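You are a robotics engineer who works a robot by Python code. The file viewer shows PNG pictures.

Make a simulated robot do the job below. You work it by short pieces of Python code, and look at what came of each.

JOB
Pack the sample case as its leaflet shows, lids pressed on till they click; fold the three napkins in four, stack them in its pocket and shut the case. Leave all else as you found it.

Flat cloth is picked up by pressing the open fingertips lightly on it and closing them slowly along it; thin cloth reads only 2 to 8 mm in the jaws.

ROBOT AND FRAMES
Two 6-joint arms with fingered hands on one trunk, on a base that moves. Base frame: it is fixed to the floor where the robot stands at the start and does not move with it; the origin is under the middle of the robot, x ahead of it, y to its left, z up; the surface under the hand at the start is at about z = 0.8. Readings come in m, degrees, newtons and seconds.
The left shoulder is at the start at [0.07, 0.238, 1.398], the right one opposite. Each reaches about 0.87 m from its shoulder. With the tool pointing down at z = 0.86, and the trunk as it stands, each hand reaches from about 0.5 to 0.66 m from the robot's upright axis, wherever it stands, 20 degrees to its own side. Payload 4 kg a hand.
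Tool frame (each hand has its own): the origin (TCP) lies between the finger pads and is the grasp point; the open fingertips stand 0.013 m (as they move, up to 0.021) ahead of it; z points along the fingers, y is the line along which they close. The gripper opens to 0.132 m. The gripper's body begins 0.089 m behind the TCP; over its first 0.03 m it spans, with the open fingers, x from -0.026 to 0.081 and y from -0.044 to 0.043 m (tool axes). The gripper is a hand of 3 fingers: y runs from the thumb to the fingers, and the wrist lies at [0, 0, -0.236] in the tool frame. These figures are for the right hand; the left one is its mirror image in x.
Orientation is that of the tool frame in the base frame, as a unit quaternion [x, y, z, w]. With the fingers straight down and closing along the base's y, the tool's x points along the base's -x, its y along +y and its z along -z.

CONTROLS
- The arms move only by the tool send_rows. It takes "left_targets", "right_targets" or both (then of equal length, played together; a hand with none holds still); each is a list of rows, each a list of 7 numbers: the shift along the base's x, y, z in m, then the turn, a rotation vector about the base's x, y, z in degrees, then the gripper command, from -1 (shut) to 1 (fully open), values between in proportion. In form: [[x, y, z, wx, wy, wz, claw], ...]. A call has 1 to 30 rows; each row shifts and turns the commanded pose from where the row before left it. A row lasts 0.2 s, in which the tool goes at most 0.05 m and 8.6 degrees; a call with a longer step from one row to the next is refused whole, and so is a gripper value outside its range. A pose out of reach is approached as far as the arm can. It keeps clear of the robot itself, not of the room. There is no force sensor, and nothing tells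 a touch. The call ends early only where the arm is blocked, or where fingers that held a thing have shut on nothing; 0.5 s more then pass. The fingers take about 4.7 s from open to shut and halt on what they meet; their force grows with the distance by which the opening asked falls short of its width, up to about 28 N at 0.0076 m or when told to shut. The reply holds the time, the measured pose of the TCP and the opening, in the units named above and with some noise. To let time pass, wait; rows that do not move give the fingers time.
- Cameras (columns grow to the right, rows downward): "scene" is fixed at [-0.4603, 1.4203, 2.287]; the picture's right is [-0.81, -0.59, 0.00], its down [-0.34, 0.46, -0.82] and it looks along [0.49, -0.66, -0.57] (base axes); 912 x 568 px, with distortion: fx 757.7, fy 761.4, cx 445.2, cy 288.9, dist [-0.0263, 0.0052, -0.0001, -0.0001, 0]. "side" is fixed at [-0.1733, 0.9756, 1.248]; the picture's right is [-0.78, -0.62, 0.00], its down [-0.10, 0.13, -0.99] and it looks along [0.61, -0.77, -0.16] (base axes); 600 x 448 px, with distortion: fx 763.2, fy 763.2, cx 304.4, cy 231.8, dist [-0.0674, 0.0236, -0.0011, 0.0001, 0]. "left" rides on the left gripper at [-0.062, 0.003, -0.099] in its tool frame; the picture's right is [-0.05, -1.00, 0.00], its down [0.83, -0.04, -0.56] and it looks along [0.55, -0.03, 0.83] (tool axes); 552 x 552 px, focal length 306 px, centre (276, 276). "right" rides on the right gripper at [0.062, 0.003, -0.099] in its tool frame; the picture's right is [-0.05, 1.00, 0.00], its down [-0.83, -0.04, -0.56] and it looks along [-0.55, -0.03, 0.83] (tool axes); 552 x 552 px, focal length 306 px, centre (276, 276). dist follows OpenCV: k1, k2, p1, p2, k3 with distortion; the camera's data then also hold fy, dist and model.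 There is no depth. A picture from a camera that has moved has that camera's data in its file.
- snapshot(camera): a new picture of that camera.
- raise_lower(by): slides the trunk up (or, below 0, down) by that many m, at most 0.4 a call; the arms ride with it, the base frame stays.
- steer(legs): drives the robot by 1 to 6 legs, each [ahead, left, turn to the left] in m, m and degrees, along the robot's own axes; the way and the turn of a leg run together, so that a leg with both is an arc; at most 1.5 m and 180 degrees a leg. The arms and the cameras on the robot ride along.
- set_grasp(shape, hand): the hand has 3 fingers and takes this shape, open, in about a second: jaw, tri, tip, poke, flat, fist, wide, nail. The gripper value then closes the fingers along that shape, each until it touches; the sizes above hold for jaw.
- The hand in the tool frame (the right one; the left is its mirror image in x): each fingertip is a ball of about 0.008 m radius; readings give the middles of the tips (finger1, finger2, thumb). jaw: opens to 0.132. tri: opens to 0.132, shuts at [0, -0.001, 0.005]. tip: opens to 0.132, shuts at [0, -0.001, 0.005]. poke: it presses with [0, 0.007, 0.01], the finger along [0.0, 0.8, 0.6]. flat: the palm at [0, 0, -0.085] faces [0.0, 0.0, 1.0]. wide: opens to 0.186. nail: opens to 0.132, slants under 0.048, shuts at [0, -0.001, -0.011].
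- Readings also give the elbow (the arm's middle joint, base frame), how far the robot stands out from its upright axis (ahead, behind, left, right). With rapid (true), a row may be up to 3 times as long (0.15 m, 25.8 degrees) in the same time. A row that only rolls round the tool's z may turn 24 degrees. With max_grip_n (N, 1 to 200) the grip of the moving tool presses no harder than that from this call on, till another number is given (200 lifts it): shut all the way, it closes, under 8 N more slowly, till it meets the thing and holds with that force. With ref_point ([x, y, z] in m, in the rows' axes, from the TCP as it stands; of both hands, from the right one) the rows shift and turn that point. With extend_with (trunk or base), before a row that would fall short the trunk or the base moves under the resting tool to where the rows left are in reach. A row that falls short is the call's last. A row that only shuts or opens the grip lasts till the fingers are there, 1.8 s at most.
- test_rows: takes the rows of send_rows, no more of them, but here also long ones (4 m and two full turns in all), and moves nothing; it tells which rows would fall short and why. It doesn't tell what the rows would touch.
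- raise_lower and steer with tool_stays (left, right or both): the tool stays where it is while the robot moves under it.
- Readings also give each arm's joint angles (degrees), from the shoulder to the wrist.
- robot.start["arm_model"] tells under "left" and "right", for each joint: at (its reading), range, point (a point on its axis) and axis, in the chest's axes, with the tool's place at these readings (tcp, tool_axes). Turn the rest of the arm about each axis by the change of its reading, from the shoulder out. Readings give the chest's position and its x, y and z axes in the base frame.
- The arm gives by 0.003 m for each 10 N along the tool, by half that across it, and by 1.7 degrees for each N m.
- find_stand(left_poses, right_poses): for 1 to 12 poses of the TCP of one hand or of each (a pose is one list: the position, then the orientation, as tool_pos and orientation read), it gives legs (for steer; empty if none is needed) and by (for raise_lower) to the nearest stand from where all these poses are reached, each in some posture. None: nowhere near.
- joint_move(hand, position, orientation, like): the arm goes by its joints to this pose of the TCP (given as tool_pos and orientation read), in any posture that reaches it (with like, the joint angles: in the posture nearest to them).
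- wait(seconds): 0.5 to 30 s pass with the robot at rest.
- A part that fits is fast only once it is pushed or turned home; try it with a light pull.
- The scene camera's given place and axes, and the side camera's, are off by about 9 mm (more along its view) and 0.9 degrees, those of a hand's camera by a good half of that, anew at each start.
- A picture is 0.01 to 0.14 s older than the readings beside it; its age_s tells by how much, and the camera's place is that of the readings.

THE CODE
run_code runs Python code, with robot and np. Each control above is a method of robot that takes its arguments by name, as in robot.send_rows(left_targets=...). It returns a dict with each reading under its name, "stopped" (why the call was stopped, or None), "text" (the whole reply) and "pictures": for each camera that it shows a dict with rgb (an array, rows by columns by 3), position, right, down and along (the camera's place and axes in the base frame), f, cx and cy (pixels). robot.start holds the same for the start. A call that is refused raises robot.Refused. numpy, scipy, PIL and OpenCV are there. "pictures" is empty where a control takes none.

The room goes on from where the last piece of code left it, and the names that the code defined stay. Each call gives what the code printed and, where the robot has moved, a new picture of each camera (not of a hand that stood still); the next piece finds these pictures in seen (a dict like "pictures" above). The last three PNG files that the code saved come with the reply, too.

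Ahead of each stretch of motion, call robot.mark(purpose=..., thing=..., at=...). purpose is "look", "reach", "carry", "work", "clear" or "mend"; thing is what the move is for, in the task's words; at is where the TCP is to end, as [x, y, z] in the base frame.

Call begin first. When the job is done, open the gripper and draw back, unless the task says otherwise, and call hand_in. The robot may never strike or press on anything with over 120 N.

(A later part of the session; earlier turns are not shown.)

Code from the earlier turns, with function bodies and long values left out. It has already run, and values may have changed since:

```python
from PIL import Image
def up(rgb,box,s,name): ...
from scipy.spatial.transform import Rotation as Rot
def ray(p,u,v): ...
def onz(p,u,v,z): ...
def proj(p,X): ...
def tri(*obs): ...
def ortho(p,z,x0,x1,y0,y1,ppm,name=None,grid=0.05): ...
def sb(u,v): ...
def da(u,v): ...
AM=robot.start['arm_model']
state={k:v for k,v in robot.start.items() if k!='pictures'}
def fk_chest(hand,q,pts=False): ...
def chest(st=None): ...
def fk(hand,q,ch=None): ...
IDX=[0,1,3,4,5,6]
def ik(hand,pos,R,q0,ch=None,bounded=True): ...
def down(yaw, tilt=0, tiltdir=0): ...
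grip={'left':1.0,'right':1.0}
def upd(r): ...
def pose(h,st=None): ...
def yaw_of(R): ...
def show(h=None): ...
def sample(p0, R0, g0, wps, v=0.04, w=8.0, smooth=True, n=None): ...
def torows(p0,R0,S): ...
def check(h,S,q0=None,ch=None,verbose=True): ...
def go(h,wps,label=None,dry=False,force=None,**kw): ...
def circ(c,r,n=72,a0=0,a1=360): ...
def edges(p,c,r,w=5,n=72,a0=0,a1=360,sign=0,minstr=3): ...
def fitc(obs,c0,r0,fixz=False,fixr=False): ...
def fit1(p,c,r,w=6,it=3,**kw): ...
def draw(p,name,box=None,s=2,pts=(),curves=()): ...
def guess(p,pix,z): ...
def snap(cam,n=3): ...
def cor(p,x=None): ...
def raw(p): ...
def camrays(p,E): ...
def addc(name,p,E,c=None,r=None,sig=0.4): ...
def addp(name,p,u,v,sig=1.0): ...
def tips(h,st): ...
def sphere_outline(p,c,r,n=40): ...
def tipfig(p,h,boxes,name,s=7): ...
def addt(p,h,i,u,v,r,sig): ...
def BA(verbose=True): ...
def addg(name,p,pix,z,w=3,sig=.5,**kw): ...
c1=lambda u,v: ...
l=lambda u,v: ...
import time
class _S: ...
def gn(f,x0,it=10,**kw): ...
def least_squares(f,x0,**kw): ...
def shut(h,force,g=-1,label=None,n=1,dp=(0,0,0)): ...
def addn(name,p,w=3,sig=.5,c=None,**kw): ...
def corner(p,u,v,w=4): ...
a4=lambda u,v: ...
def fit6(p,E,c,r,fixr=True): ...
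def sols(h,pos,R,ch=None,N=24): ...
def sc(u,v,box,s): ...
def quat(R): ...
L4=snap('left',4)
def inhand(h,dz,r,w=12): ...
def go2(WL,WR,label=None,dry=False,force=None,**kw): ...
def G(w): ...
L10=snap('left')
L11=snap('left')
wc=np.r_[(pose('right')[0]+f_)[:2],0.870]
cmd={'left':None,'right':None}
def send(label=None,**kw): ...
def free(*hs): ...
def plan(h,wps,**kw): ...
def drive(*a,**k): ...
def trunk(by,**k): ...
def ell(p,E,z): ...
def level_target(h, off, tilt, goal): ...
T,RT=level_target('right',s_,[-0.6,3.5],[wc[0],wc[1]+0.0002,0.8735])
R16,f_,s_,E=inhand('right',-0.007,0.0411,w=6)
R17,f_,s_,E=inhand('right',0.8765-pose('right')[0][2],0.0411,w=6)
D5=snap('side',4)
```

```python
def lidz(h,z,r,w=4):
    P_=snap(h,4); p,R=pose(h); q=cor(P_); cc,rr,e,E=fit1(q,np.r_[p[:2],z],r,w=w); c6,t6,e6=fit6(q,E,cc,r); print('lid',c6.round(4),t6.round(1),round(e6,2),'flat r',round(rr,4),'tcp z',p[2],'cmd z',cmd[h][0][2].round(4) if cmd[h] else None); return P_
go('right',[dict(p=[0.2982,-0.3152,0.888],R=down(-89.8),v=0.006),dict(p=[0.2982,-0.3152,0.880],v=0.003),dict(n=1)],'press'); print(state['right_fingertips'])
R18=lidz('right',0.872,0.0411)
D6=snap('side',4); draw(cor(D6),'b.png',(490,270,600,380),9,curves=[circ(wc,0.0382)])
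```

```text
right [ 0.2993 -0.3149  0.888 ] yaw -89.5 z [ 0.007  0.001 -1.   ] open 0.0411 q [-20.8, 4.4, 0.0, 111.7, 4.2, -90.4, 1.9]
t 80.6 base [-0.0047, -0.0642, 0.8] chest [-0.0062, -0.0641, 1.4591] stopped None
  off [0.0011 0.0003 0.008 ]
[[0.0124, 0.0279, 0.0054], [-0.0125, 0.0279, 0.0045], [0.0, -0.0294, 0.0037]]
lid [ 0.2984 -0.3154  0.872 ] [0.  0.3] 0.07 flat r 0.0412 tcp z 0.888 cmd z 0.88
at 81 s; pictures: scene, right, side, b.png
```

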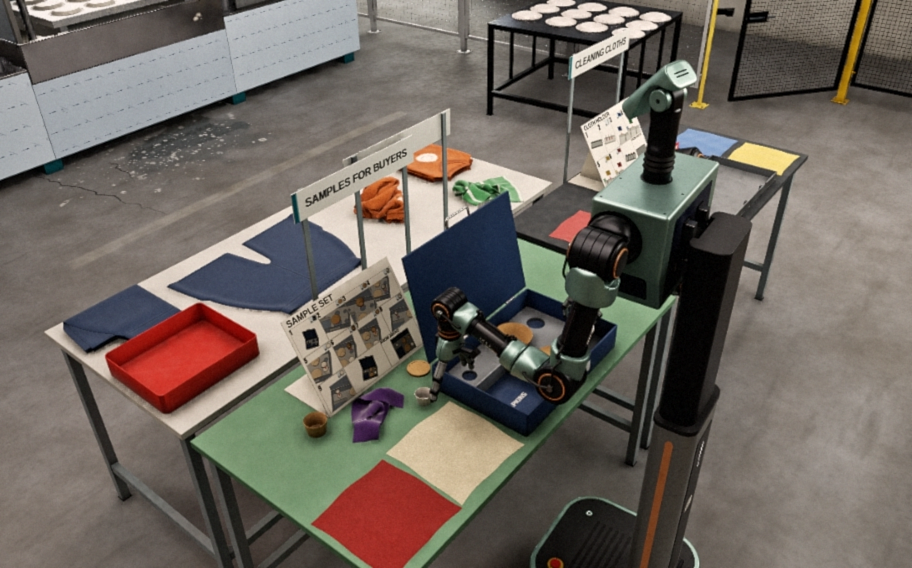

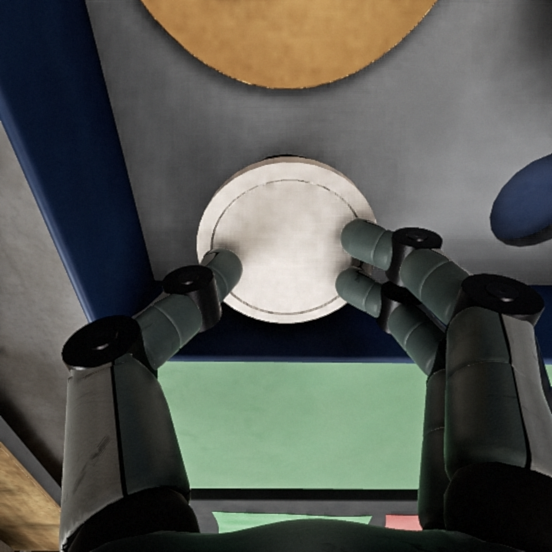

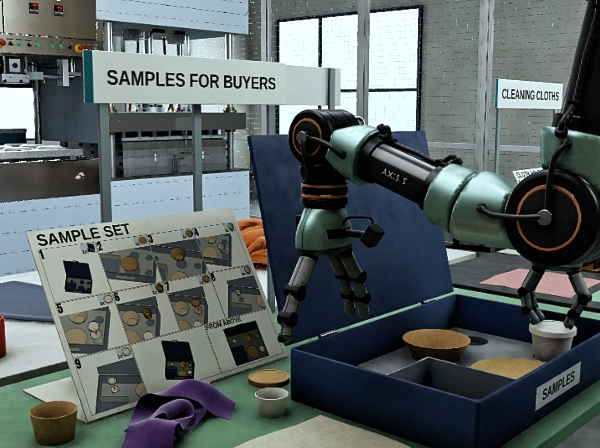

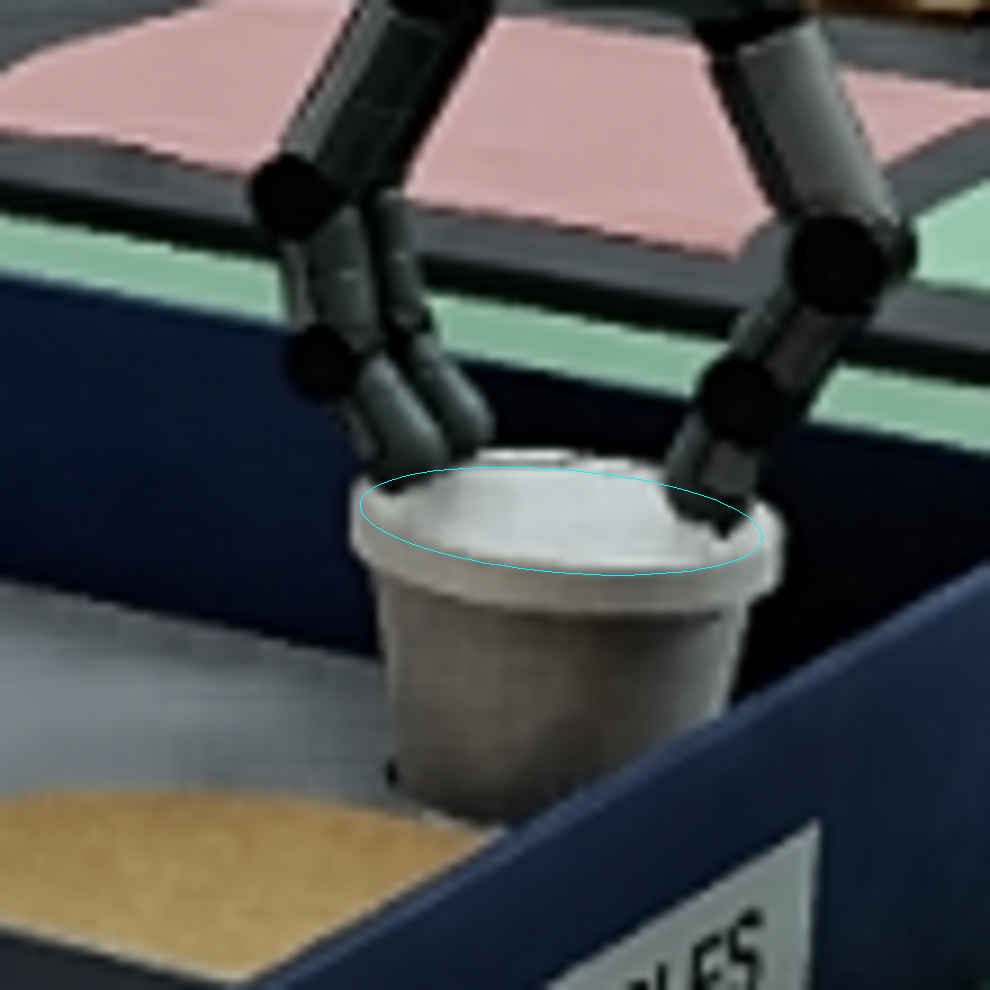

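```python
go('right',[dict(p=[0.2984,-0.3154,0.895],R=down(-90),v=0.008),dict(p=[0.2984,-0.3154,0.896],g=G(0.094),n=6)],'unload')
R19=lidz('right',0.872,0.0411)
```

```text
right [ 0.2984 -0.3156  0.8953] yaw -89.5 z [-0.     0.003 -1.   ] open 0.0898 q [-21.1, 4.6, 0.0, 113.3, 4.5, -92.1, 2.2]
t 84.3 base [-0.0047, -0.0642, 0.8] chest [-0.0041, -0.0653, 1.4589] stopped None
  off [ 0.     -0.0002 -0.0007]
lid [ 0.2983 -0.3155  0.8723] [0.  0.2] 0.05 flat r 0.0412 tcp z 0.8953 cmd z 0.896
at 84 s; pictures: scene, right, side
```

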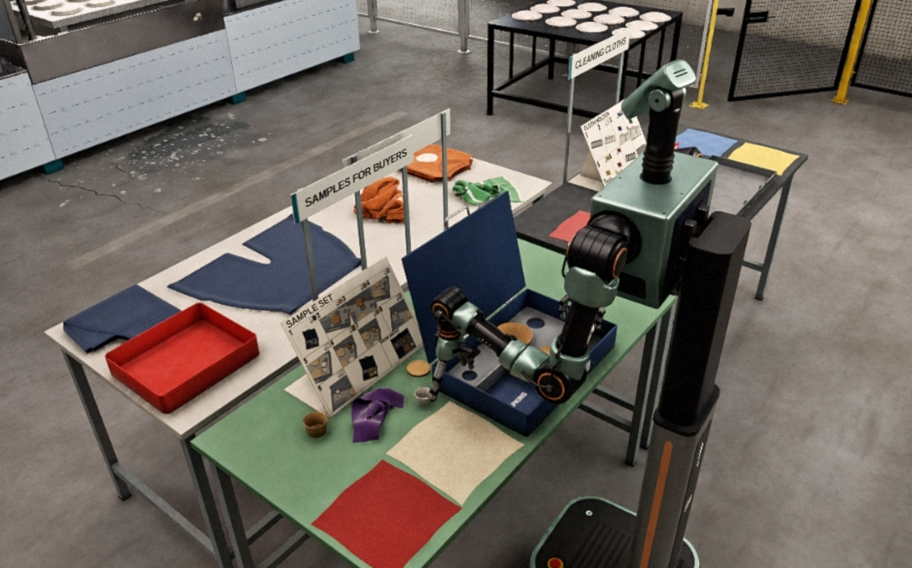

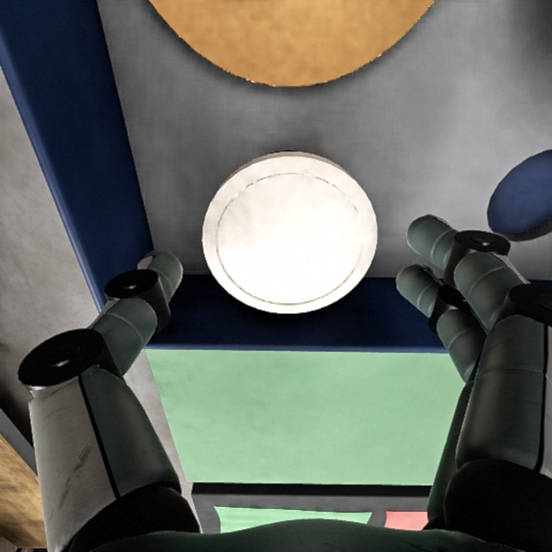

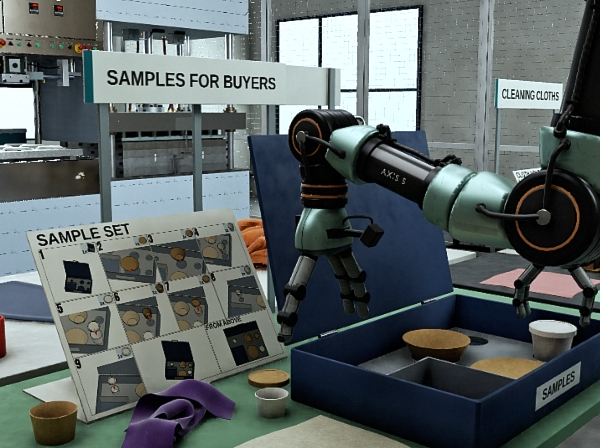

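```python
Dref=snap('side',4)
go('right',[dict(p=[0.2983,-0.3155,0.8735],R=down(-90),v=0.012,g=G(0.092))],'x')
send('x',right_targets=[[0,0,0,0,0,0,G(0.076)]],max_grip_n=8); show('right')
send('x',right_targets=[[0,0,0.003,0,0,0,G(0.076)],[0,0,0.003,0,0,0,G(0.076)]]); show('right')
R20=lidz('right',0.878,0.0411); D7=snap('side',4)
def pair(a,b,box,s,name):
    ims=[np.array(Image.fromarray(x['rgb']).crop(box).resize(((box[2]-box[0])*s,(box[3]-box[1])*s),Image.BICUBIC)) for x in(a,b)]
    Image.fromarray(np.hstack(ims)).save(name)
pair(Dref,D7,(515,300,595,375),9,'a.png')
```

```text
right [ 0.2985 -0.3151  0.8738] yaw -89.5 z [-0.     0.003 -1.   ] open 0.0925 q [-20.7, 4.1, 0.0, 109.1, 4.0, -88.3, 1.7]
t 85.4 base [-0.0047, -0.0642, 0.8] chest [-0.0041, -0.0651, 1.4589] stopped None
  off [0.0002 0.0004 0.0003]
right [ 0.2984 -0.3157  0.8741] yaw -89.5 z [-0.     0.003 -1.   ] open 0.0762 q [-20.7, 4.3, 0.0, 109.2, 4.2, -88.4, 1.8]
t 86.9 base [-0.0047, -0.0642, 0.8] chest [-0.0042, -0.0652, 1.4589] stopped None
right [ 0.2983 -0.316   0.8792] yaw -89.5 z [-0.     0.003 -1.   ] open 0.0768 q [-20.9, 4.4, 0.0, 110.3, 4.4, -89.2, 1.9]
t 87.6 base [-0.0047, -0.0642, 0.8] chest [-0.0042, -0.0653, 1.4589] stopped None
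lid [ 0.2967 -0.3157  0.8776] [-0.9  0.1] 0.04 flat r 0.0409 tcp z 0.8792 cmd z 0.8795
at 88 s; pictures: scene, right, side, a.png
```

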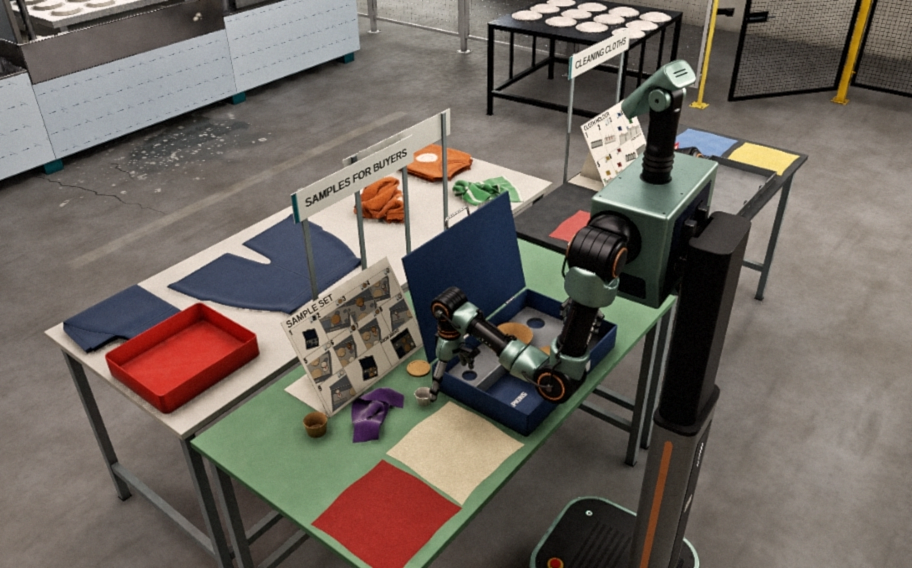

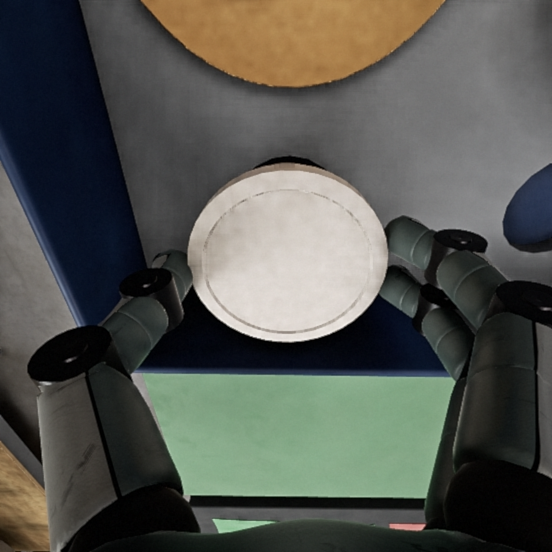

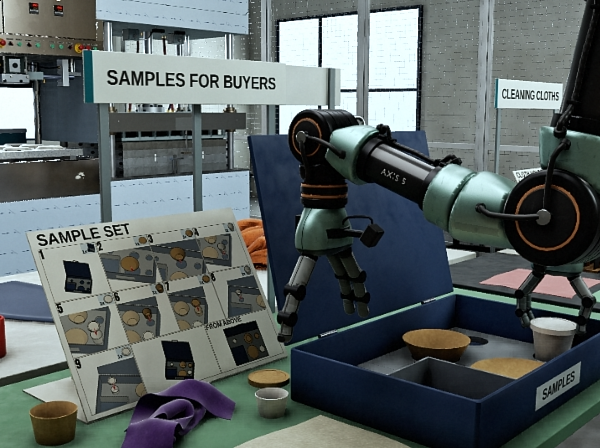

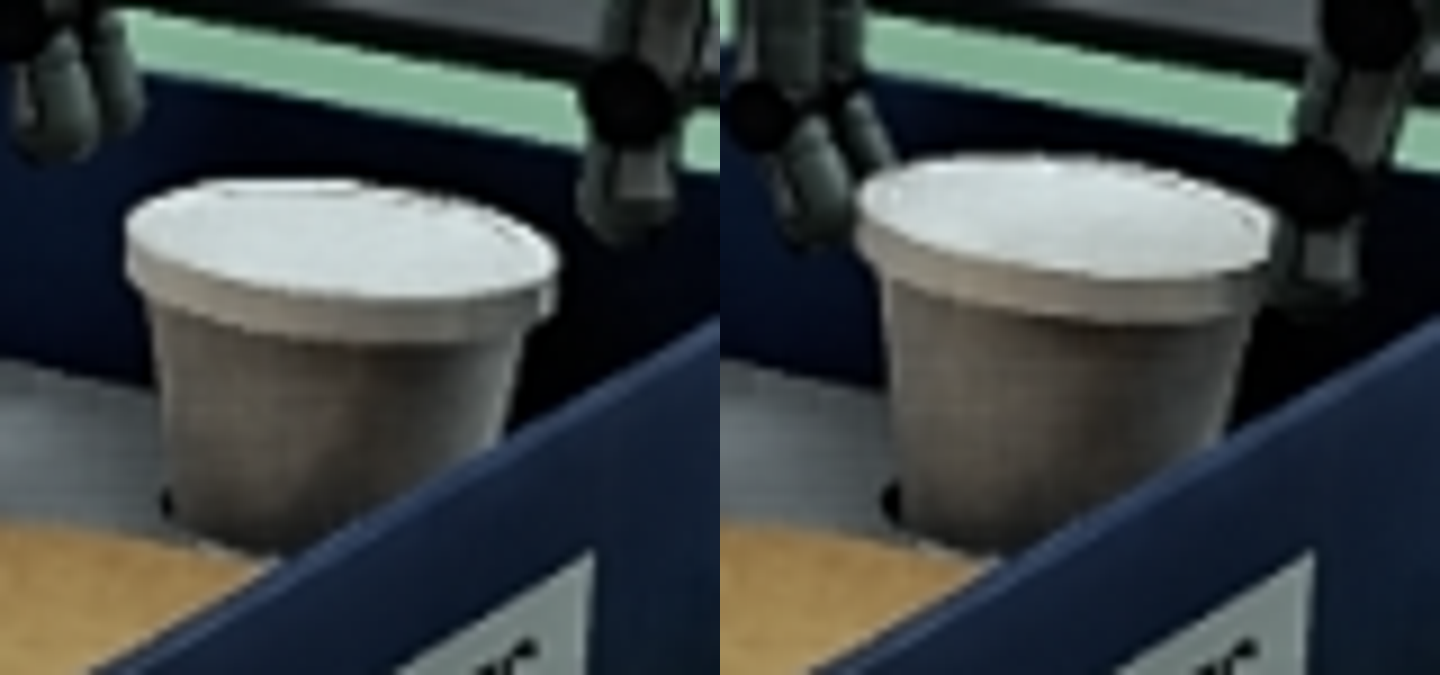

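```python
send('x',right_targets=[[0.0008,0.0005,0.0045,0,0,0,G(0.076)]]); show('right')
R20=lidz('right',0.882,0.0411); D7=snap('side',4)
pair(Dref,D7,(515,300,595,375),9,'a.png')
```

```text
right [ 0.299  -0.3155  0.8839] yaw -89.5 z [-0.     0.003 -1.   ] open 0.0768 q [-20.8, 4.4, 0.0, 111.0, 4.3, -90.1, 1.9]
t 88.2 base [-0.0047, -0.0642, 0.8] chest [-0.0042, -0.0652, 1.4589] stopped None
lid [ 0.2973 -0.3151  0.8822] [-0.8  0.1] 0.04 flat r 0.0412 tcp z 0.8839 cmd z 0.884
at 88 s; pictures: scene, right, side, a.png
```

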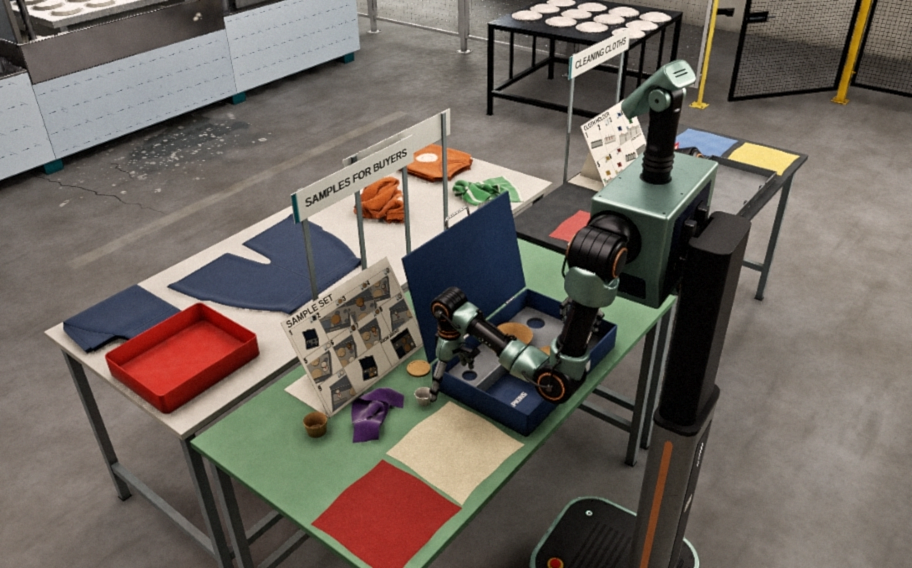

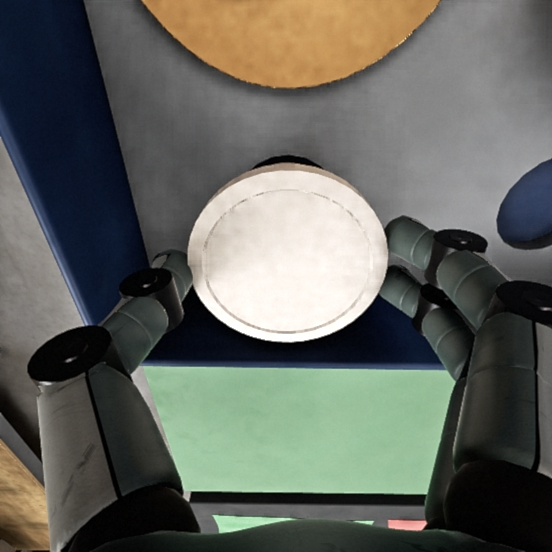

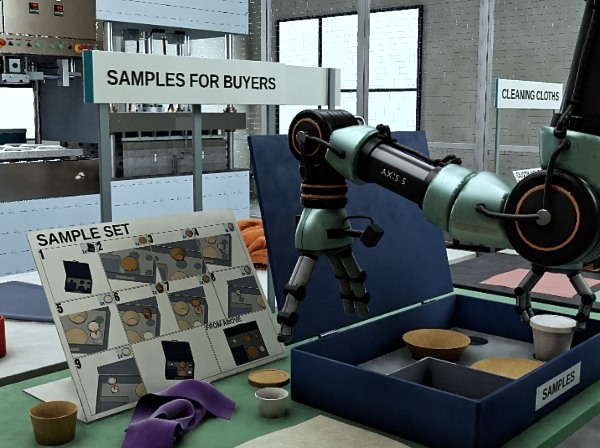

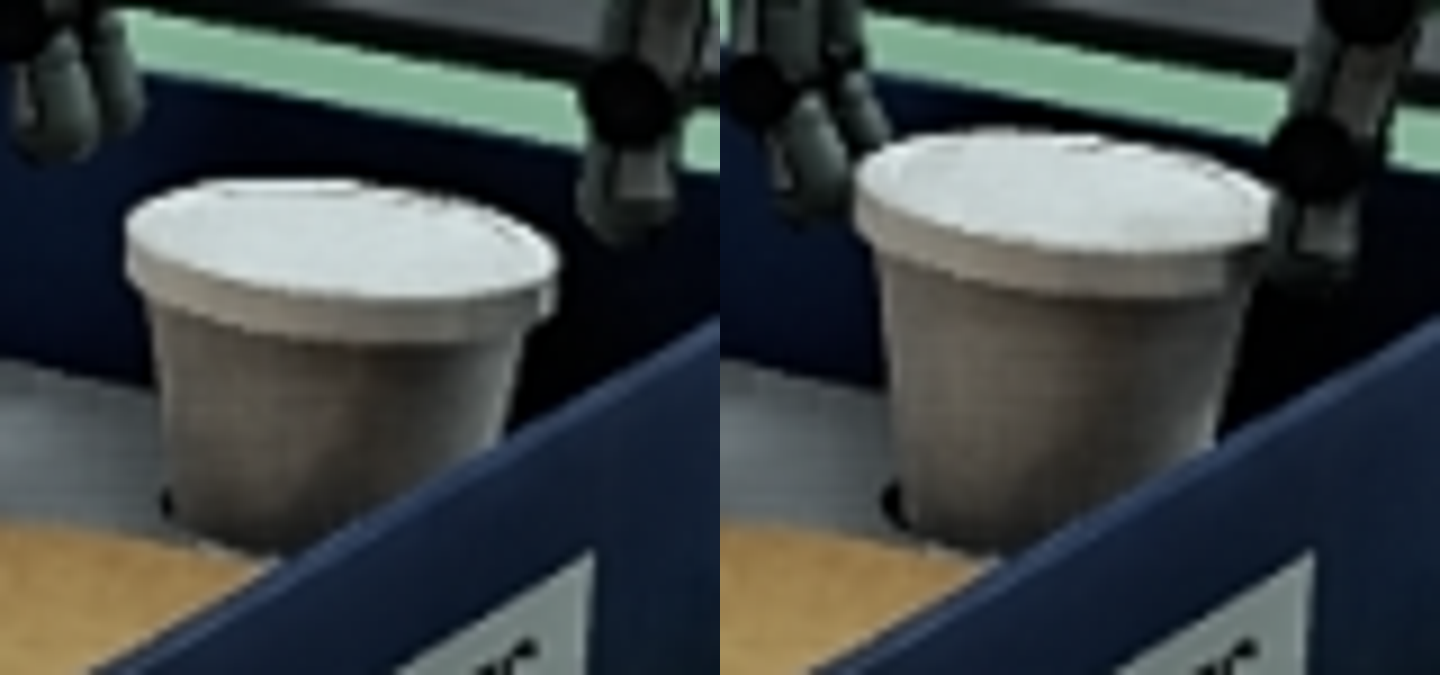

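```python
go('right',[dict(p=[0.3003,-0.3148,0.8738],R=down(-90),v=0.005)],'x')
robot.mark(purpose='clear',thing='white cup',at=[0.30,-0.33,0.97])
send('x',right_targets=[[0,0,0,0,0,0,G(0.094)]])
go('right',[dict(p=[0.299,-0.315,0.91],v=0.025),dict(p=[0.30,-0.335,0.975],g=G(0.094))],'up')
R21=snap('right',4); q=cor(R21); cc,rr,e,E=fit1(q,np.array([0.299,-0.315,0.872]),0.0411,w=4,sign=-1); print(cc,rr,fit6(q,E,cc,0.0411))
addn('hk',R21,sign=1)
draw(q,'a.png',s=2)
```

```text
right [ 0.2998 -0.3149  0.8744] yaw -89.5 z [-0.001  0.004 -1.   ] open 0.0768 q [-20.5, 4.0, 0.0, 109.1, 4.0, -88.5, 1.7]
t 89.3 base [-0.0047, -0.0642, 0.8] chest [-0.0041, -0.0653, 1.4589] stopped None
  off [-0.0005 -0.0001  0.0006]
right [ 0.2998 -0.3352  0.9748] yaw -89.5 z [-0.     0.003 -1.   ] open 0.0918 q [-20.3, 13.8, 0.0, 126.5, 13.6, -105.2, 8.9]
t 92.1 base [-0.0047, -0.0642, 0.8] chest [-0.004, -0.0656, 1.4589] stopped None
  off [-0.0002 -0.0002 -0.0002]
[ 0.2995 -0.3141  0.872 ] 0.041180843028433806 (array([ 0.2995, -0.314 ,  0.8723]), array([0.0467, 0.3704]), np.float64(0.023361208343737616))
hk right [0.0003 0.0007 0.    ] 0.0294 0.01 72
at 92 s; pictures: scene, right, side, a.png
```

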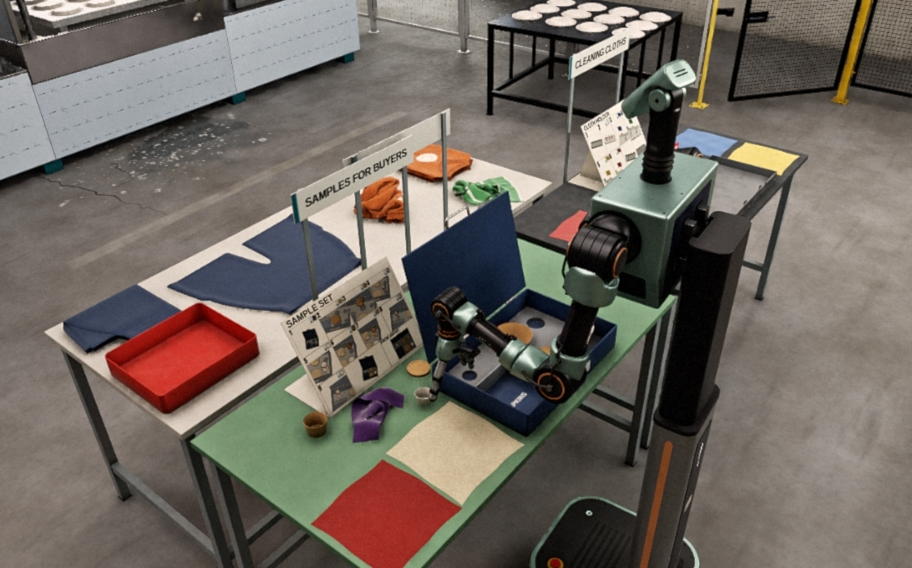

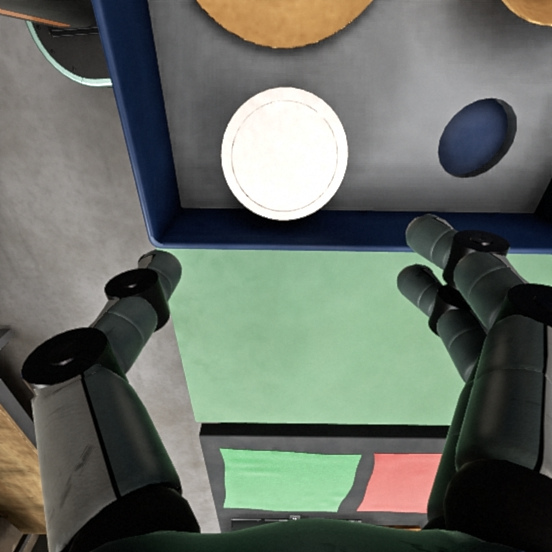

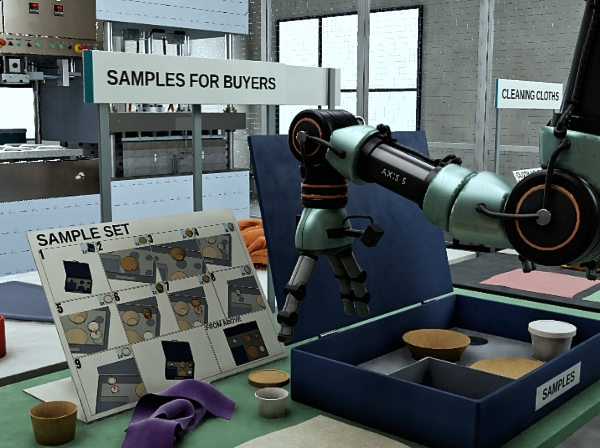

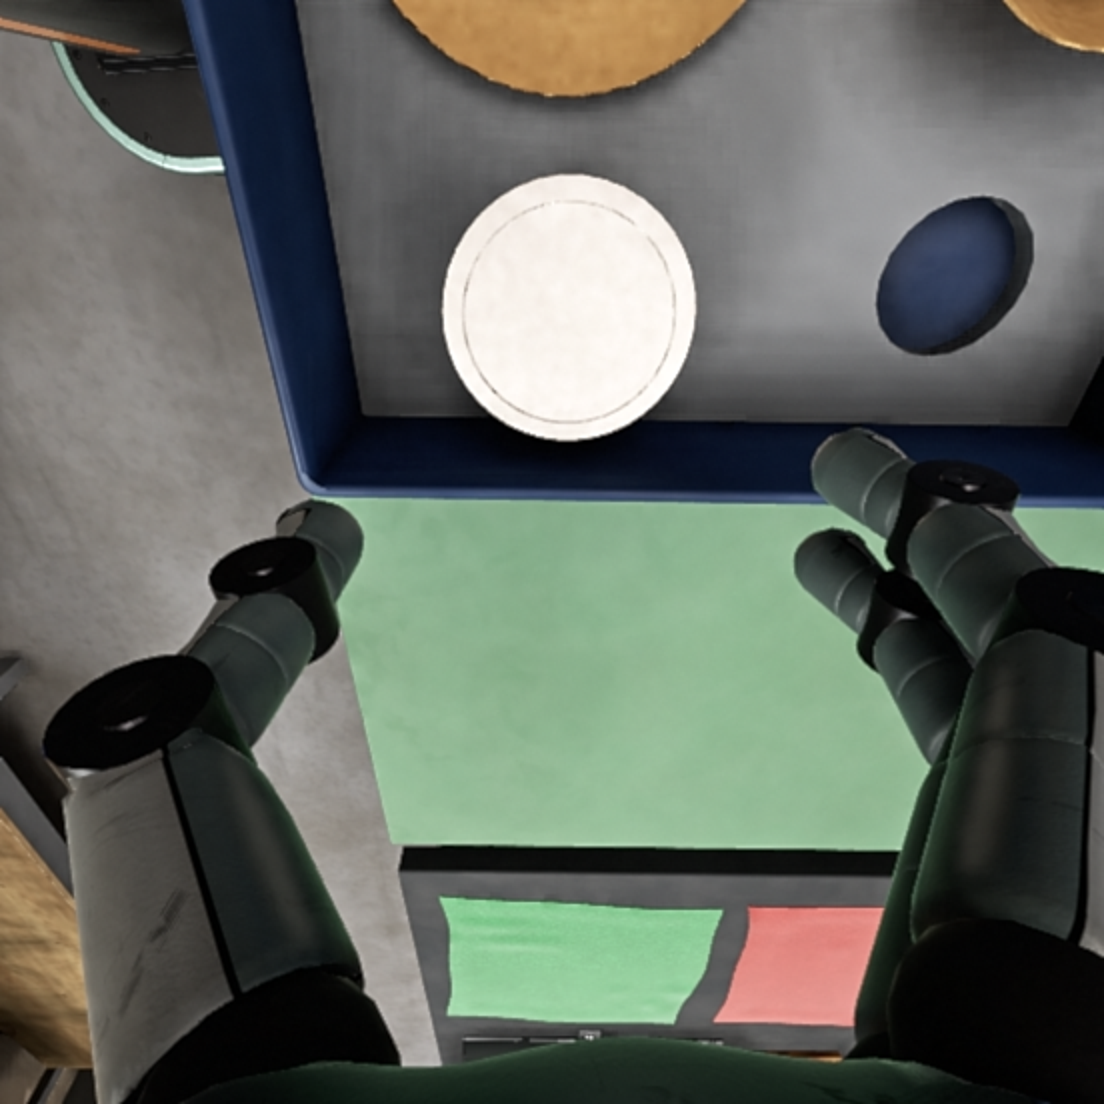

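```python
print('foam BR',onz(q,535,213,.816),'foam FR',onz(q,180,207,.816)); q10=cor(L10); print('back wall bottom',onz(q10,110,266,.816),onz(q10,460,295,.816),'pocket corner top',onz(q10,325,163,.855))
def box(o,ex,ey,ez):
    ax=np.array([ex,ey,ez],float); L=np.linalg.norm(ax,axis=1); A=ax/L[:,None]; return (np.array(o)+ax.sum(0)/2,A,L/2)
def bdist(B,P):
    c,A,h=B; d=np.abs((P-c)@A.T)-h; return np.linalg.norm(np.maximum(d,0),axis=1)+np.minimum(d.max(1),0)
ca=np.radians(-3.1); cx_=np.array([np.cos(ca),np.sin(ca),0]); cy_=np.array([-np.sin(ca),np.cos(ca),0]); Z=np.array([0,0,1.])
def coverbox(ang):
    a=np.radians(ang); u=-cx_*np.cos(a)+Z*np.sin(a); n=cx_*np.sin(a)+Z*np.cos(a); return box([0.5618,0.1035,0.8893],u*0.329,-cy_*0.493,n*0.01)
lu=np.array([0.8637,0.3576,1.0661])-[0.7164,0.366,0.8063]; ly=np.array([0.6955,-0.0575,0.8063])-[0.7164,0.366,0.8063]; ln=np.cross(ly,lu); ln*=0.01*np.sign(ln[0])/np.linalg.norm(ln)
OB={'cover':coverbox(103.8),'case':box([0.229,0.120,0.80],cx_*0.328,-cy_*0.493,Z*0.085),'leaf':box([0.7164,0.366,0.80],lu,ly,ln),
    'handle':box([0.63,-0.09,1.2],[0.02,0,0],[0,-0.11,0],[0,0,0.045]),'sign':box([0.88,0.3,0.8],[0.06,0,0],[0,-0.75,0],[0,0,0.55]),
    'table':box([0.222,0.68,0.76],cx_*0.72,-cy_*1.42,Z*0.04)}
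def mkchest(x,y,h,z): return np.array([x,y,z]),Rot.from_euler('z',h,degrees=True).as_matrix()
def spheres(h,q,ch,w=0.0):
    p,R,o=fk(h,q,ch); S=[]; sgn=1 if h=='right' else -1
    sh,el,wr=o[1],o[3],o[5]
    for t in np.linspace(0,1,6): S.append((*(sh+(el-sh)*t),0.06))
    ax=np.cross(el-sh,wr-el); ax/=np.linalg.norm(ax)+1e-9
    for s in(-.025,.025): S.append((*(el+ax*s),0.062))
    for t in np.linspace(0.15,1,10): S.append((*(el+(wr-el)*t),0.052 if t<.5 else 0.044))
    ax=np.cross(wr-el,R[:,2]); ax/=np.linalg.norm(ax)+1e-9
    for s in(-.022,.022): S.append((*(wr+ax*s),0.046))
    for z in(-.21,-.19,-.17): S.append((*(p+R[:,2]*z),0.037))
    for z in(-.145,-.125): 
        for y in(-.012,.012): S.append((*(p+R@[0,y,z]),0.036))
    S.append((*(p+R@[sgn*0.068,0,-0.108]),0.024)); S.append((*(p+R@[sgn*0.045,0,-0.13]),0.015))
    nb=len(S)
    for sy in(1,-1):
        for x in((.012,-.012) if sy>0 else (0,)):
            for y,z,r in((0.03,-0.085,.014),(0.043+w*.2,-0.048,.0135),(0.026+w*.36,-0.017,.011),(0.008+w/2,0.005,.008)): S.append((*(p+R@[x,sy*y,z]),r))
    return np.array(S),nb
def clear(h,q,ch,w=0.0,obs=None,skip=('table',)):
    S,nb=spheres(h,q,ch,w); out={}
    for n,B in (obs or OB).items():
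        d=bdist(B,S[:,:3])-S[:,3]
        if n in skip: d=d[:nb]
        out[n]=(round(float(d.min()),3),int(d.argmin()))
    return out
def colclear(x,y,h):
    a=np.radians(h); M=np.array([[np.cos(a),-np.sin(a)],[np.sin(a),np.cos(a)]])
    P=np.array([[-.08,.085],[-.08,-.085],[-.22,.085],[-.22,-.085]])@M.T+[x,y]
    d=(0.19+0.054*(P[:,1]-0.1))-P[:,0]; out=d.min()
    for leg in([0.255,0.63],[0.2,-0.70]):
        l=np.abs(M.T@(np.array(leg)-[x,y]))-[.14,.13]; out=min(out,np.linalg.norm(np.maximum(l,0))-.10-.025)
    return out
def minclear(c): return min(v[0] for v in c.values())
def hdir(tilt,az,roll):
    # fingers lean toward azimuth az; roll 0: closing axis level, camera side up (left hand)
    a=np.radians(az); t=np.radians(tilt); z=np.array([np.cos(a)*np.sin(t),np.sin(a)*np.sin(t),-np.cos(t)]); y=np.array([np.sin(a),-np.cos(a),0]); x=np.cross(y,z)
    return np.stack([x,y,z],1)@Rot.from_euler('z',roll,degrees=True).as_matrix()
print(hdir(0,0,0).round(2), hdir(45,-90,0).round(2))
from scipy.optimize import minimize
def score(tp,tilt,az,roll,bx,by,bh,cz,q0=(10,25,0,70,0,-60,0),w=0.0):
    ch=mkchest(bx,by,bh,cz); R=hdir(tilt,az,roll); q,e=ik('left',tp,R,q0,ch); c=clear('left',q,ch,w); return q,e,c
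best=[]
t0=time.time()
for bh in(-30,-45,-60,-75):
  for bx,by in((0.12,0.15),(0.16,0.25),(0.2,0.15),(0.2,0.28),(0.2,0.05)):
    cc_=colclear(bx,by,bh)
    if cc_<0.02: continue
    for cz in(1.46,1.36):
      for tilt,az in((45,-105),(55,-105),(65,-103),(55,-115),(40,-120)):
        q_,e,c=score([0.617,-0.148,0.82],tilt,az,0,bx,by,bh,cz)
        if e<0.1: best.append((minclear(c),bh,bx,by,cz,tilt,az,round(cc_,3),q_.round(),c))
best.sort(key=lambda x:-x[0])
for b_ in best[:14]: print(b_)
print(time.time()-t0)
```

```text
foam BR [ 0.5274 -0.3813  0.816 ] foam FR [ 0.2054 -0.3634  0.816 ]
back wall bottom [ 0.5322 -0.2665  0.816 ] [0.5501 0.0941 0.816 ] pocket corner top [ 0.4142 -0.0754  0.855 ]
[[ 1.  0.  0.]
 [ 0. -1.  0.]
 [ 0.  0. -1.]] [[ 0.   -1.    0.  ]
 [-0.71 -0.   -0.71]
 [ 0.71  0.   -0.71]]
(-0.019, -60, 0.12, 0.15, 1.36, 55, -115, np.float64(0.045), array([  2.,  26.,   0.,  68., -94.,  60.,  -0.]), {'cover': (-0.019, 13), 'case': (0.033, 30), 'leaf': (0.011, 27), 'handle': (0.208, 18), 'sign': (0.132, 19), 'table': (0.002, 27)})
(-0.02, -60, 0.12, 0.15, 1.36, 65, -103, np.float64(0.045), array([ -4.,  24.,   0.,  69., -77.,  47.,  -9.]), {'cover': (-0.016, 14), 'case': (0.025, 30), 'leaf': (0.027, 27), 'handle': (0.251, 18), 'sign': (0.165, 18), 'table': (-0.02, 27)})
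(-0.026, -60, 0.12, 0.15, 1.36, 55, -105, np.float64(0.045), array([ -4.,  25.,   0.,  76., -96.,  49.,   9.]), {'cover': (-0.026, 14), 'case': (0.025, 30), 'leaf': (0.03, 27), 'handle': (0.209, 18), 'sign': (0.163, 19), 'table': (0.002, 27)})
(-0.038, -60, 0.12, 0.15, 1.36, 45, -105, np.float64(0.045), array([  -3.,   24.,    0.,   82.,   65.,  -54., -155.]), {'cover': (-0.038, 13), 'case': (0.024, 30), 'leaf': (0.041, 27), 'handle': (0.172, 18), 'sign': (0.163, 19), 'table': (0.024, 27)})
(-0.04, -60, 0.12, 0.15, 1.46, 65, -103, np.float64(0.045), array([ 22.,  17.,   0.,  11., -65.,  60., -48.]), {'cover': (-0.04, 13), 'case': (0.025, 30), 'leaf': (0.028, 27), 'handle': (0.172, 7), 'sign': (0.153, 18), 'table': (-0.02, 27)})
(-0.041, -30, 0.2, 0.05, 1.36, 45, -105, np.float64(0.02), array([   1.,   -6.,    0.,   84.,   39.,  -76., -172.]), {'cover': (-0.041, 14), 'case': (0.024, 30), 'leaf': (0.042, 27), 'handle': (0.17, 18), 'sign': (0.168, 19), 'table': (0.025, 27)})
(-0.042, -45, 0.16, 0.25, 1.36, 45, -105, np.float64(0.041), array([  23.,   -6.,    0.,   56.,   39.,  -59., -164.]), {'cover': (-0.042, 14), 'case': (0.024, 30), 'leaf': (0.041, 27), 'handle': (0.171, 18), 'sign': (0.165, 19), 'table': (0.024, 27)})
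(-0.045, -60, 0.12, 0.15, 1.46, 55, -105, np.float64(0.045), array([  9.,  18.,   0.,  41., -85.,  49., -21.]), {'cover': (-0.045, 13), 'case': (0.025, 30), 'leaf': (0.03, 27), 'handle': (0.206, 11), 'sign': (0.16, 18), 'table': (0.002, 27)})
(-0.045, -60, 0.12, 0.15, 1.46, 55, -115, np.float64(0.045), array([ 21.,  19.,   0.,  22., -87.,  60., -33.]), {'cover': (-0.045, 12), 'case': (0.033, 30), 'leaf': (0.011, 27), 'handle': (0.165, 11), 'sign': (0.127, 18), 'table': (0.002, 27)})
(-0.046, -30, 0.2, 0.15, 1.36, 45, -105, np.float64(0.026), array([  12.,  -16.,    0.,   68.,   30.,  -69., -172.]), {'cover': (-0.046, 14), 'case': (0.024, 30), 'leaf': (0.041, 27), 'handle': (0.171, 18), 'sign': (0.168, 19), 'table': (0.024, 27)})
(-0.047, -60, 0.12, 0.15, 1.36, 40, -120, np.float64(0.045), array([   5.,   24.,    0.,   75.,   63.,  -69., -166.]), {'cover': (-0.047, 12), 'case': (0.032, 30), 'leaf': (0.021, 27), 'handle': (0.151, 18), 'sign': (0.13, 19), 'table': (0.035, 27)})
(-0.048, -45, 0.12, 0.15, 1.36, 45, -105, np.float64(0.075), array([  13.,    6.,    0.,   69.,   49.,  -65., -165.]), {'cover': (-0.048, 14), 'case': (0.024, 30), 'leaf': (0.041, 27), 'handle': (0.171, 18), 'sign': (0.166, 19), 'table': (0.024, 27)})
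6.126888751983643
at 92 s; pictures: none, as the robot has not moved
```

```python
def opt(h,tp,x0,q0,tiltmax=75,it=500,lam=0.0,w=0.0,fixed={}):
    st={'q':np.array(q0,float)}
    names=['tilt','az','roll','bx','by','bh','cz']; sc_=np.array([10,10,20,.04,.05,10,.05])
    def un(x):
        v=np.array(x0,float)+x*sc_
        for k,val in fixed.items(): v[names.index(k)]=val
        return v
    def f(x):
        v=un(x); ch=mkchest(v[3],v[4],v[5],v[6]); R=hdir(*v[:3]); q,e=ik(h,tp,R,st['q'],ch)
        if e<.05: st['q']=q
        c=clear(h,q,ch,w); rg=np.array(AM[h]['range'])[IDX]; jm=np.minimum(q[IDX]-rg[:,0],rg[:,1]-q[IDX]).min()
        cs=np.array([x_[0] for k,x_ in c.items()]+[colclear(*v[3:6])-0.005,(jm-3)*.01,(q[1]+4)*.01,(q[3]-25)*.005,(1.49-v[6])+.03,(tiltmax-v[0])*.01+.03])
        return e*.05+np.log(np.exp(-cs/.005).sum())*.005+lam*v[0]
    s=minimize(f,np.zeros(7),method='Nelder-Mead',options=dict(maxfev=it,initial_simplex=np.vstack([np.zeros(7),np.eye(7)])))
    v=un(s.x); ch=mkchest(*v[3:]); q,e=ik(h,tp,hdir(*v[:3]),st['q'],ch)
    print(h,v.round(3),'q',q.round(),'e',round(e,2),clear(h,q,ch,w),'col',round(colclear(*v[3:6]),3)); return v,q
t0=time.time()
tp=[0.617,-0.148,0.82]
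o1=opt('left',tp,[60,-108,180,0.13,0.2,-65,1.25],(10,40,0,70,-90,50,100))
o2=opt('left',tp,[60,-108,180,0.13,0.1,-40,1.15],(10,50,0,70,-90,50,100))
o3=opt('right',tp,[60,115,0,0.1,-0.4,40,1.25],(10,40,0,70,90,-50,0))
o4=opt('left',tp,[20,-170,0,0.12,0.0,-70,1.48],(-40,80,0,70,0,20,0))
print(time.time()-t0)
```

```text
left [  61.302 -108.84   170.094    0.077    0.298  -81.779    1.154] q [-37.  87.   0.  94.   9.  20. 162.] e 0.0 {'cover': (0.032, 14), 'case': (0.03, 38), 'leaf': (0.031, 26), 'handle': (0.236, 18), 'sign': (0.144, 18), 'table': (0.042, 26)} col 0.056
left [  67.615 -106.078  180.142    0.123    0.073  -59.537    1.169] q [-39.  75.   0. 110. -10.  23. 151.] e 0.0 {'cover': (0.032, 14), 'case': (0.029, 38), 'leaf': (0.029, 26), 'handle': (0.252, 27), 'sign': (0.148, 18), 'table': (0.032, 25)} col 0.039
right [ 54.463 125.351  -0.727   0.052  -0.346  55.774   0.984] q [  2.  83.   0.  99. 133. -68.  20.] e 0.0 {'cover': (0.05, 11), 'case': (0.051, 0), 'leaf': (0.09, 30), 'handle': (0.209, 19), 'sign': (0.094, 18), 'table': (0.057, 25)} col 0.078
left [  20.765 -178.326    2.396    0.103    0.036  -52.221    1.437] q [  24.   13.    0.   47. -153.   87.  -50.] e 0.0 {'cover': (-0.037, 12), 'case': (0.053, 32), 'leaf': (0.068, 27), 'handle': (0.065, 11), 'sign': (0.121, 19), 'table': (0.073, 27)} col 0.071
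44.63463640213013
at 92 s; pictures: none, as the robot has not moved
```

```python
ortho(cor(L4),0.803,0.46,0.78,-0.22,0.48,2000,'a.png',grid=.02)
ortho(cor(L11),0.803,0.46,0.78,0.0,0.5,2400,'b.png',grid=.02)
def tryp(h,p,R,b,q0=(10,10,0,80,0,-85,0),w=0.07,pr=True):
    ch=mkchest(*b); q,e=ik(h,p,R,q0,ch); c=clear(h,q,ch,w); 
    if pr: print(np.round(p,3),b,q.round(),round(e,2),{k:v for k,v in c.items() if v[0]<.06 and k!='table'},'col',round(colclear(*b[:3]),3))
    return q
for b in((0.11,0.2,-30,1.459),(0.12,0.15,-30,1.459),(0.13,0.18,-35,1.459)):
    tryp('left',[0.711,0.4217,0.84],down(270),b)
    tryp('left',[0.645,0.16,0.814],down(270),b)
    tryp('left',[0.64,0.07,0.822],hdir(30,-95,180),b,w=0)
for b in((0.0,-0.29,-30,1.459),(0.02,-0.27,-35,1.459)):
    tryp('left',[0.454,-0.318,0.845],down(270),b); tryp('left',[0.44,-0.30,0.95],down(270),b)
```

```text
[0.711 0.422 0.84 ] (0.11, 0.2, -30, 1.459) [  6.  31.   0.  63.  33. -73.  16.] 0.0 {'leaf': (0.033, 34)} col 0.118
[0.645 0.16  0.814] (0.11, 0.2, -30, 1.459) [ 16.  -1.   0.  59.  -1. -75.  30.] 0.0 {'cover': (-0.0, 18), 'case': (0.052, 38), 'leaf': (0.012, 36)} col 0.118
[0.64  0.07  0.822] (0.11, 0.2, -30, 1.459) [ 17.   2.   0.  54.  34. -61.  10.] 0.0 {'cover': (0.023, 25), 'case': (0.029, 38), 'leaf': (0.03, 30)} col 0.118
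[0.711 0.422 0.84 ] (0.12, 0.15, -30, 1.459) [  2.  37.   0.  63.  39. -70.  13.] 0.0 {'leaf': (0.033, 34)} col 0.106
[0.645 0.16  0.814] (0.12, 0.15, -30, 1.459) [  9.   4.   0.  68.   4. -77.  28.] 0.0 {'cover': (-0.0, 18), 'case': (0.052, 38), 'leaf': (0.012, 36)} col 0.106
[0.64  0.07  0.822] (0.12, 0.15, -30, 1.459) [ 10.   7.   0.  62.  38. -64.  10.] 0.0 {'cover': (0.023, 25), 'case': (0.029, 38), 'leaf': (0.03, 30)} col 0.106
[0.711 0.422 0.84 ] (0.13, 0.18, -35, 1.459) [ -8.  40.   0.  71.  44. -68.  22.] 0.0 {'leaf': (0.033, 34)} col 0.087
[0.645 0.16  0.814] (0.13, 0.18, -35, 1.459) [  6.   5.   0.  72.   5. -78.  33.] 0.0 {'cover': (-0.0, 18), 'case': (0.052, 38), 'leaf': (0.012, 36)} col 0.087
[0.64  0.07  0.822] (0.13, 0.18, -35, 1.459) [  6.   8.   0.  67.  39. -62.  15.] 0.0 {'cover': (0.023, 25), 'case': (0.029, 38), 'leaf': (0.03, 30)} col 0.087
[ 0.454 -0.318  0.845] (0.0, -0.29, -30, 1.459) [ -0.  -5.   0.  85.  -5. -85.  30.] 0.0 {'cover': (0.014, 34), 'case': (-0.048, 40)} col 0.144
[ 0.44 -0.3   0.95] (0.0, -0.29, -30, 1.459) [  -4.   -6.    0.  108.   -6. -104.   28.] 0.0 {'cover': (0.053, 34), 'case': (0.052, 32)} col 0.144
[ 0.454 -0.318  0.845] (0.02, -0.27, -35, 1.459) [ -5.  -5.   0.  89.  -5. -85.  35.] 0.0 {'cover': (0.014, 34), 'case': (-0.048, 40)} col 0.156
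[ 0.44 -0.3   0.95] (0.02, -0.27, -35, 1.459) [  -9.   -5.    0.  113.   -5. -104.   33.] 0.0 {'cover': (0.053, 34), 'case': (0.052, 32)} col 0.156
at 92 s; pictures: a.png, b.png
```

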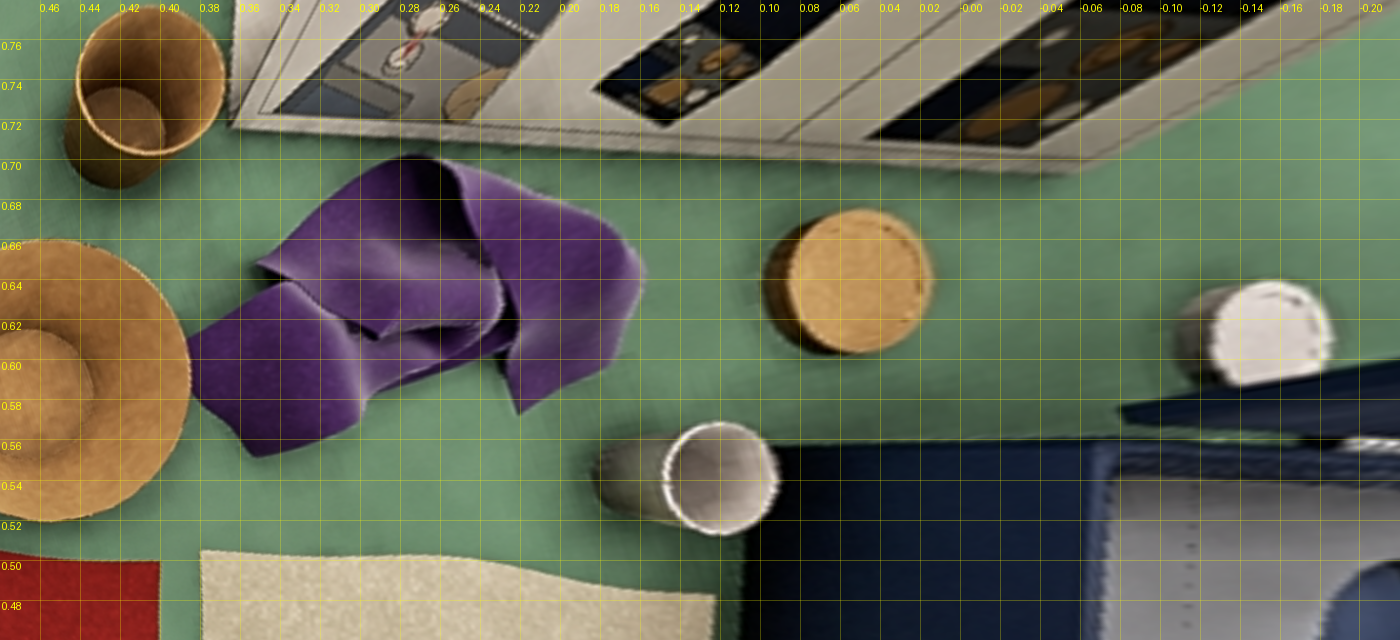

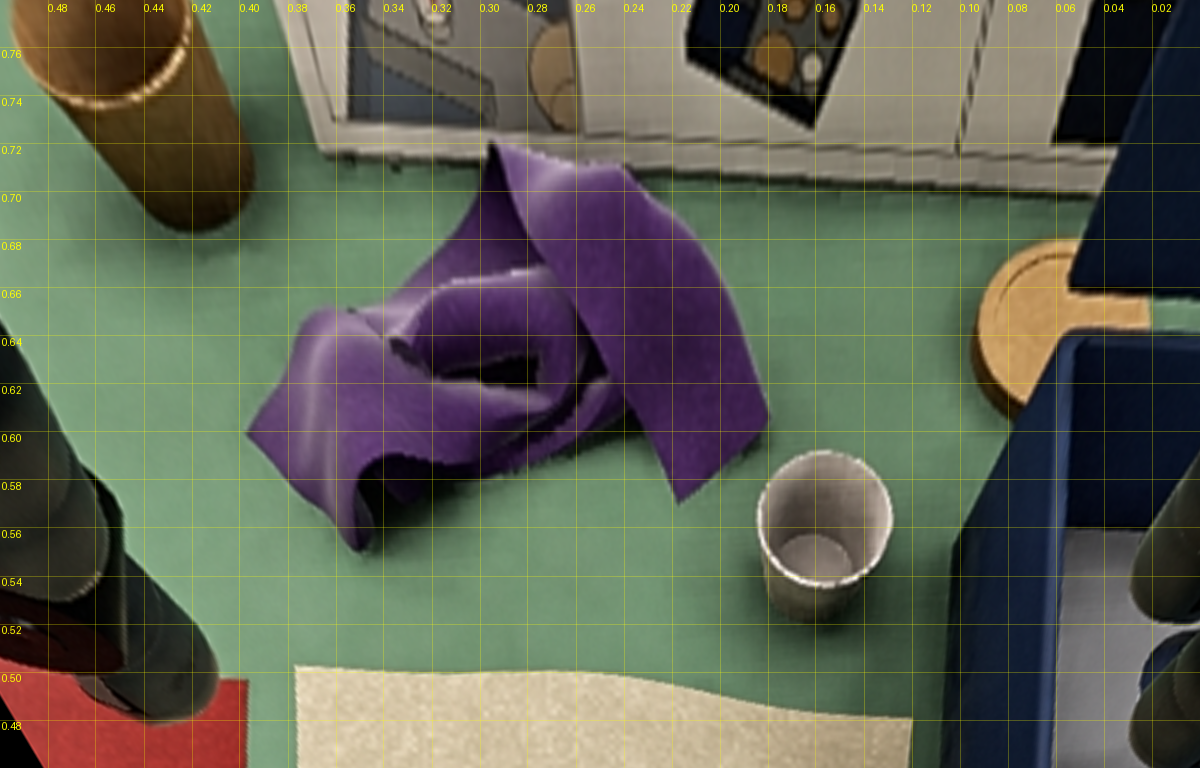

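```python
def to_now(p,R,b):
    # pose that, after driving to stand b, will be (p,R)
    x,y,h=state['robot x, y, heading']; Q=Rot.from_euler('z',h-b[2],degrees=True).as_matrix()
    return Q@(np.array(p)-[b[0],b[1],0])+[x,y,0],Q@R
robot.mark(purpose='reach',thing='kraft cup',at=[0.711,0.4217,0.835])
upd(robot.set_grasp(shape='jaw',hand='left')); grip['left']=1.0; free()
B1=(0.12,0.18,-30)
p,R=to_now([0.695,0.425,0.955],down(270),B1); print(p,yaw_of(R))
go('left',[dict(p=p,R=R,g=G(0.09))],'x')
drive(*B1)
L12=snap('left'); addn('kcup',L12,w=3)
```

```text
[0.3638 0.4407 0.955 ] -59.20000000000002
left [0.3633 0.4413 0.9544] yaw -59.2 z [ 0.001  0.002 -1.   ] open 0.0898 q [-9.7, 51.0, 0.0, 92.4, 50.6, -81.7, 31.9]
t 96.7 base [-0.0047, -0.0642, 0.8] chest [-0.0045, -0.0644, 1.4589] stopped None
  off [-0.0005  0.0006 -0.0006]
left [0.6956 0.4205 0.9531] yaw -90.2 z [ 0.  0. -1.] open 0.0898 q [-9.6, 51.0, 0.0, 92.3, 50.6, -81.8, 31.7]
right [ 0.243  -0.213   0.9755] yaw -120.4 z [ 0.002  0.001 -1.   ] open 0.0918 q [-20.1, 13.8, 0.0, 126.4, 13.7, -105.3, 8.9]
t 99.2 base [0.1187, 0.173, -29.9] chest [0.1208, 0.1755, 1.4589] stopped None
kcup left [ 0.0014 -0.0022  0.    ] 0.0319 0.09 64
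at 99 s; pictures: scene, right, left, side
```

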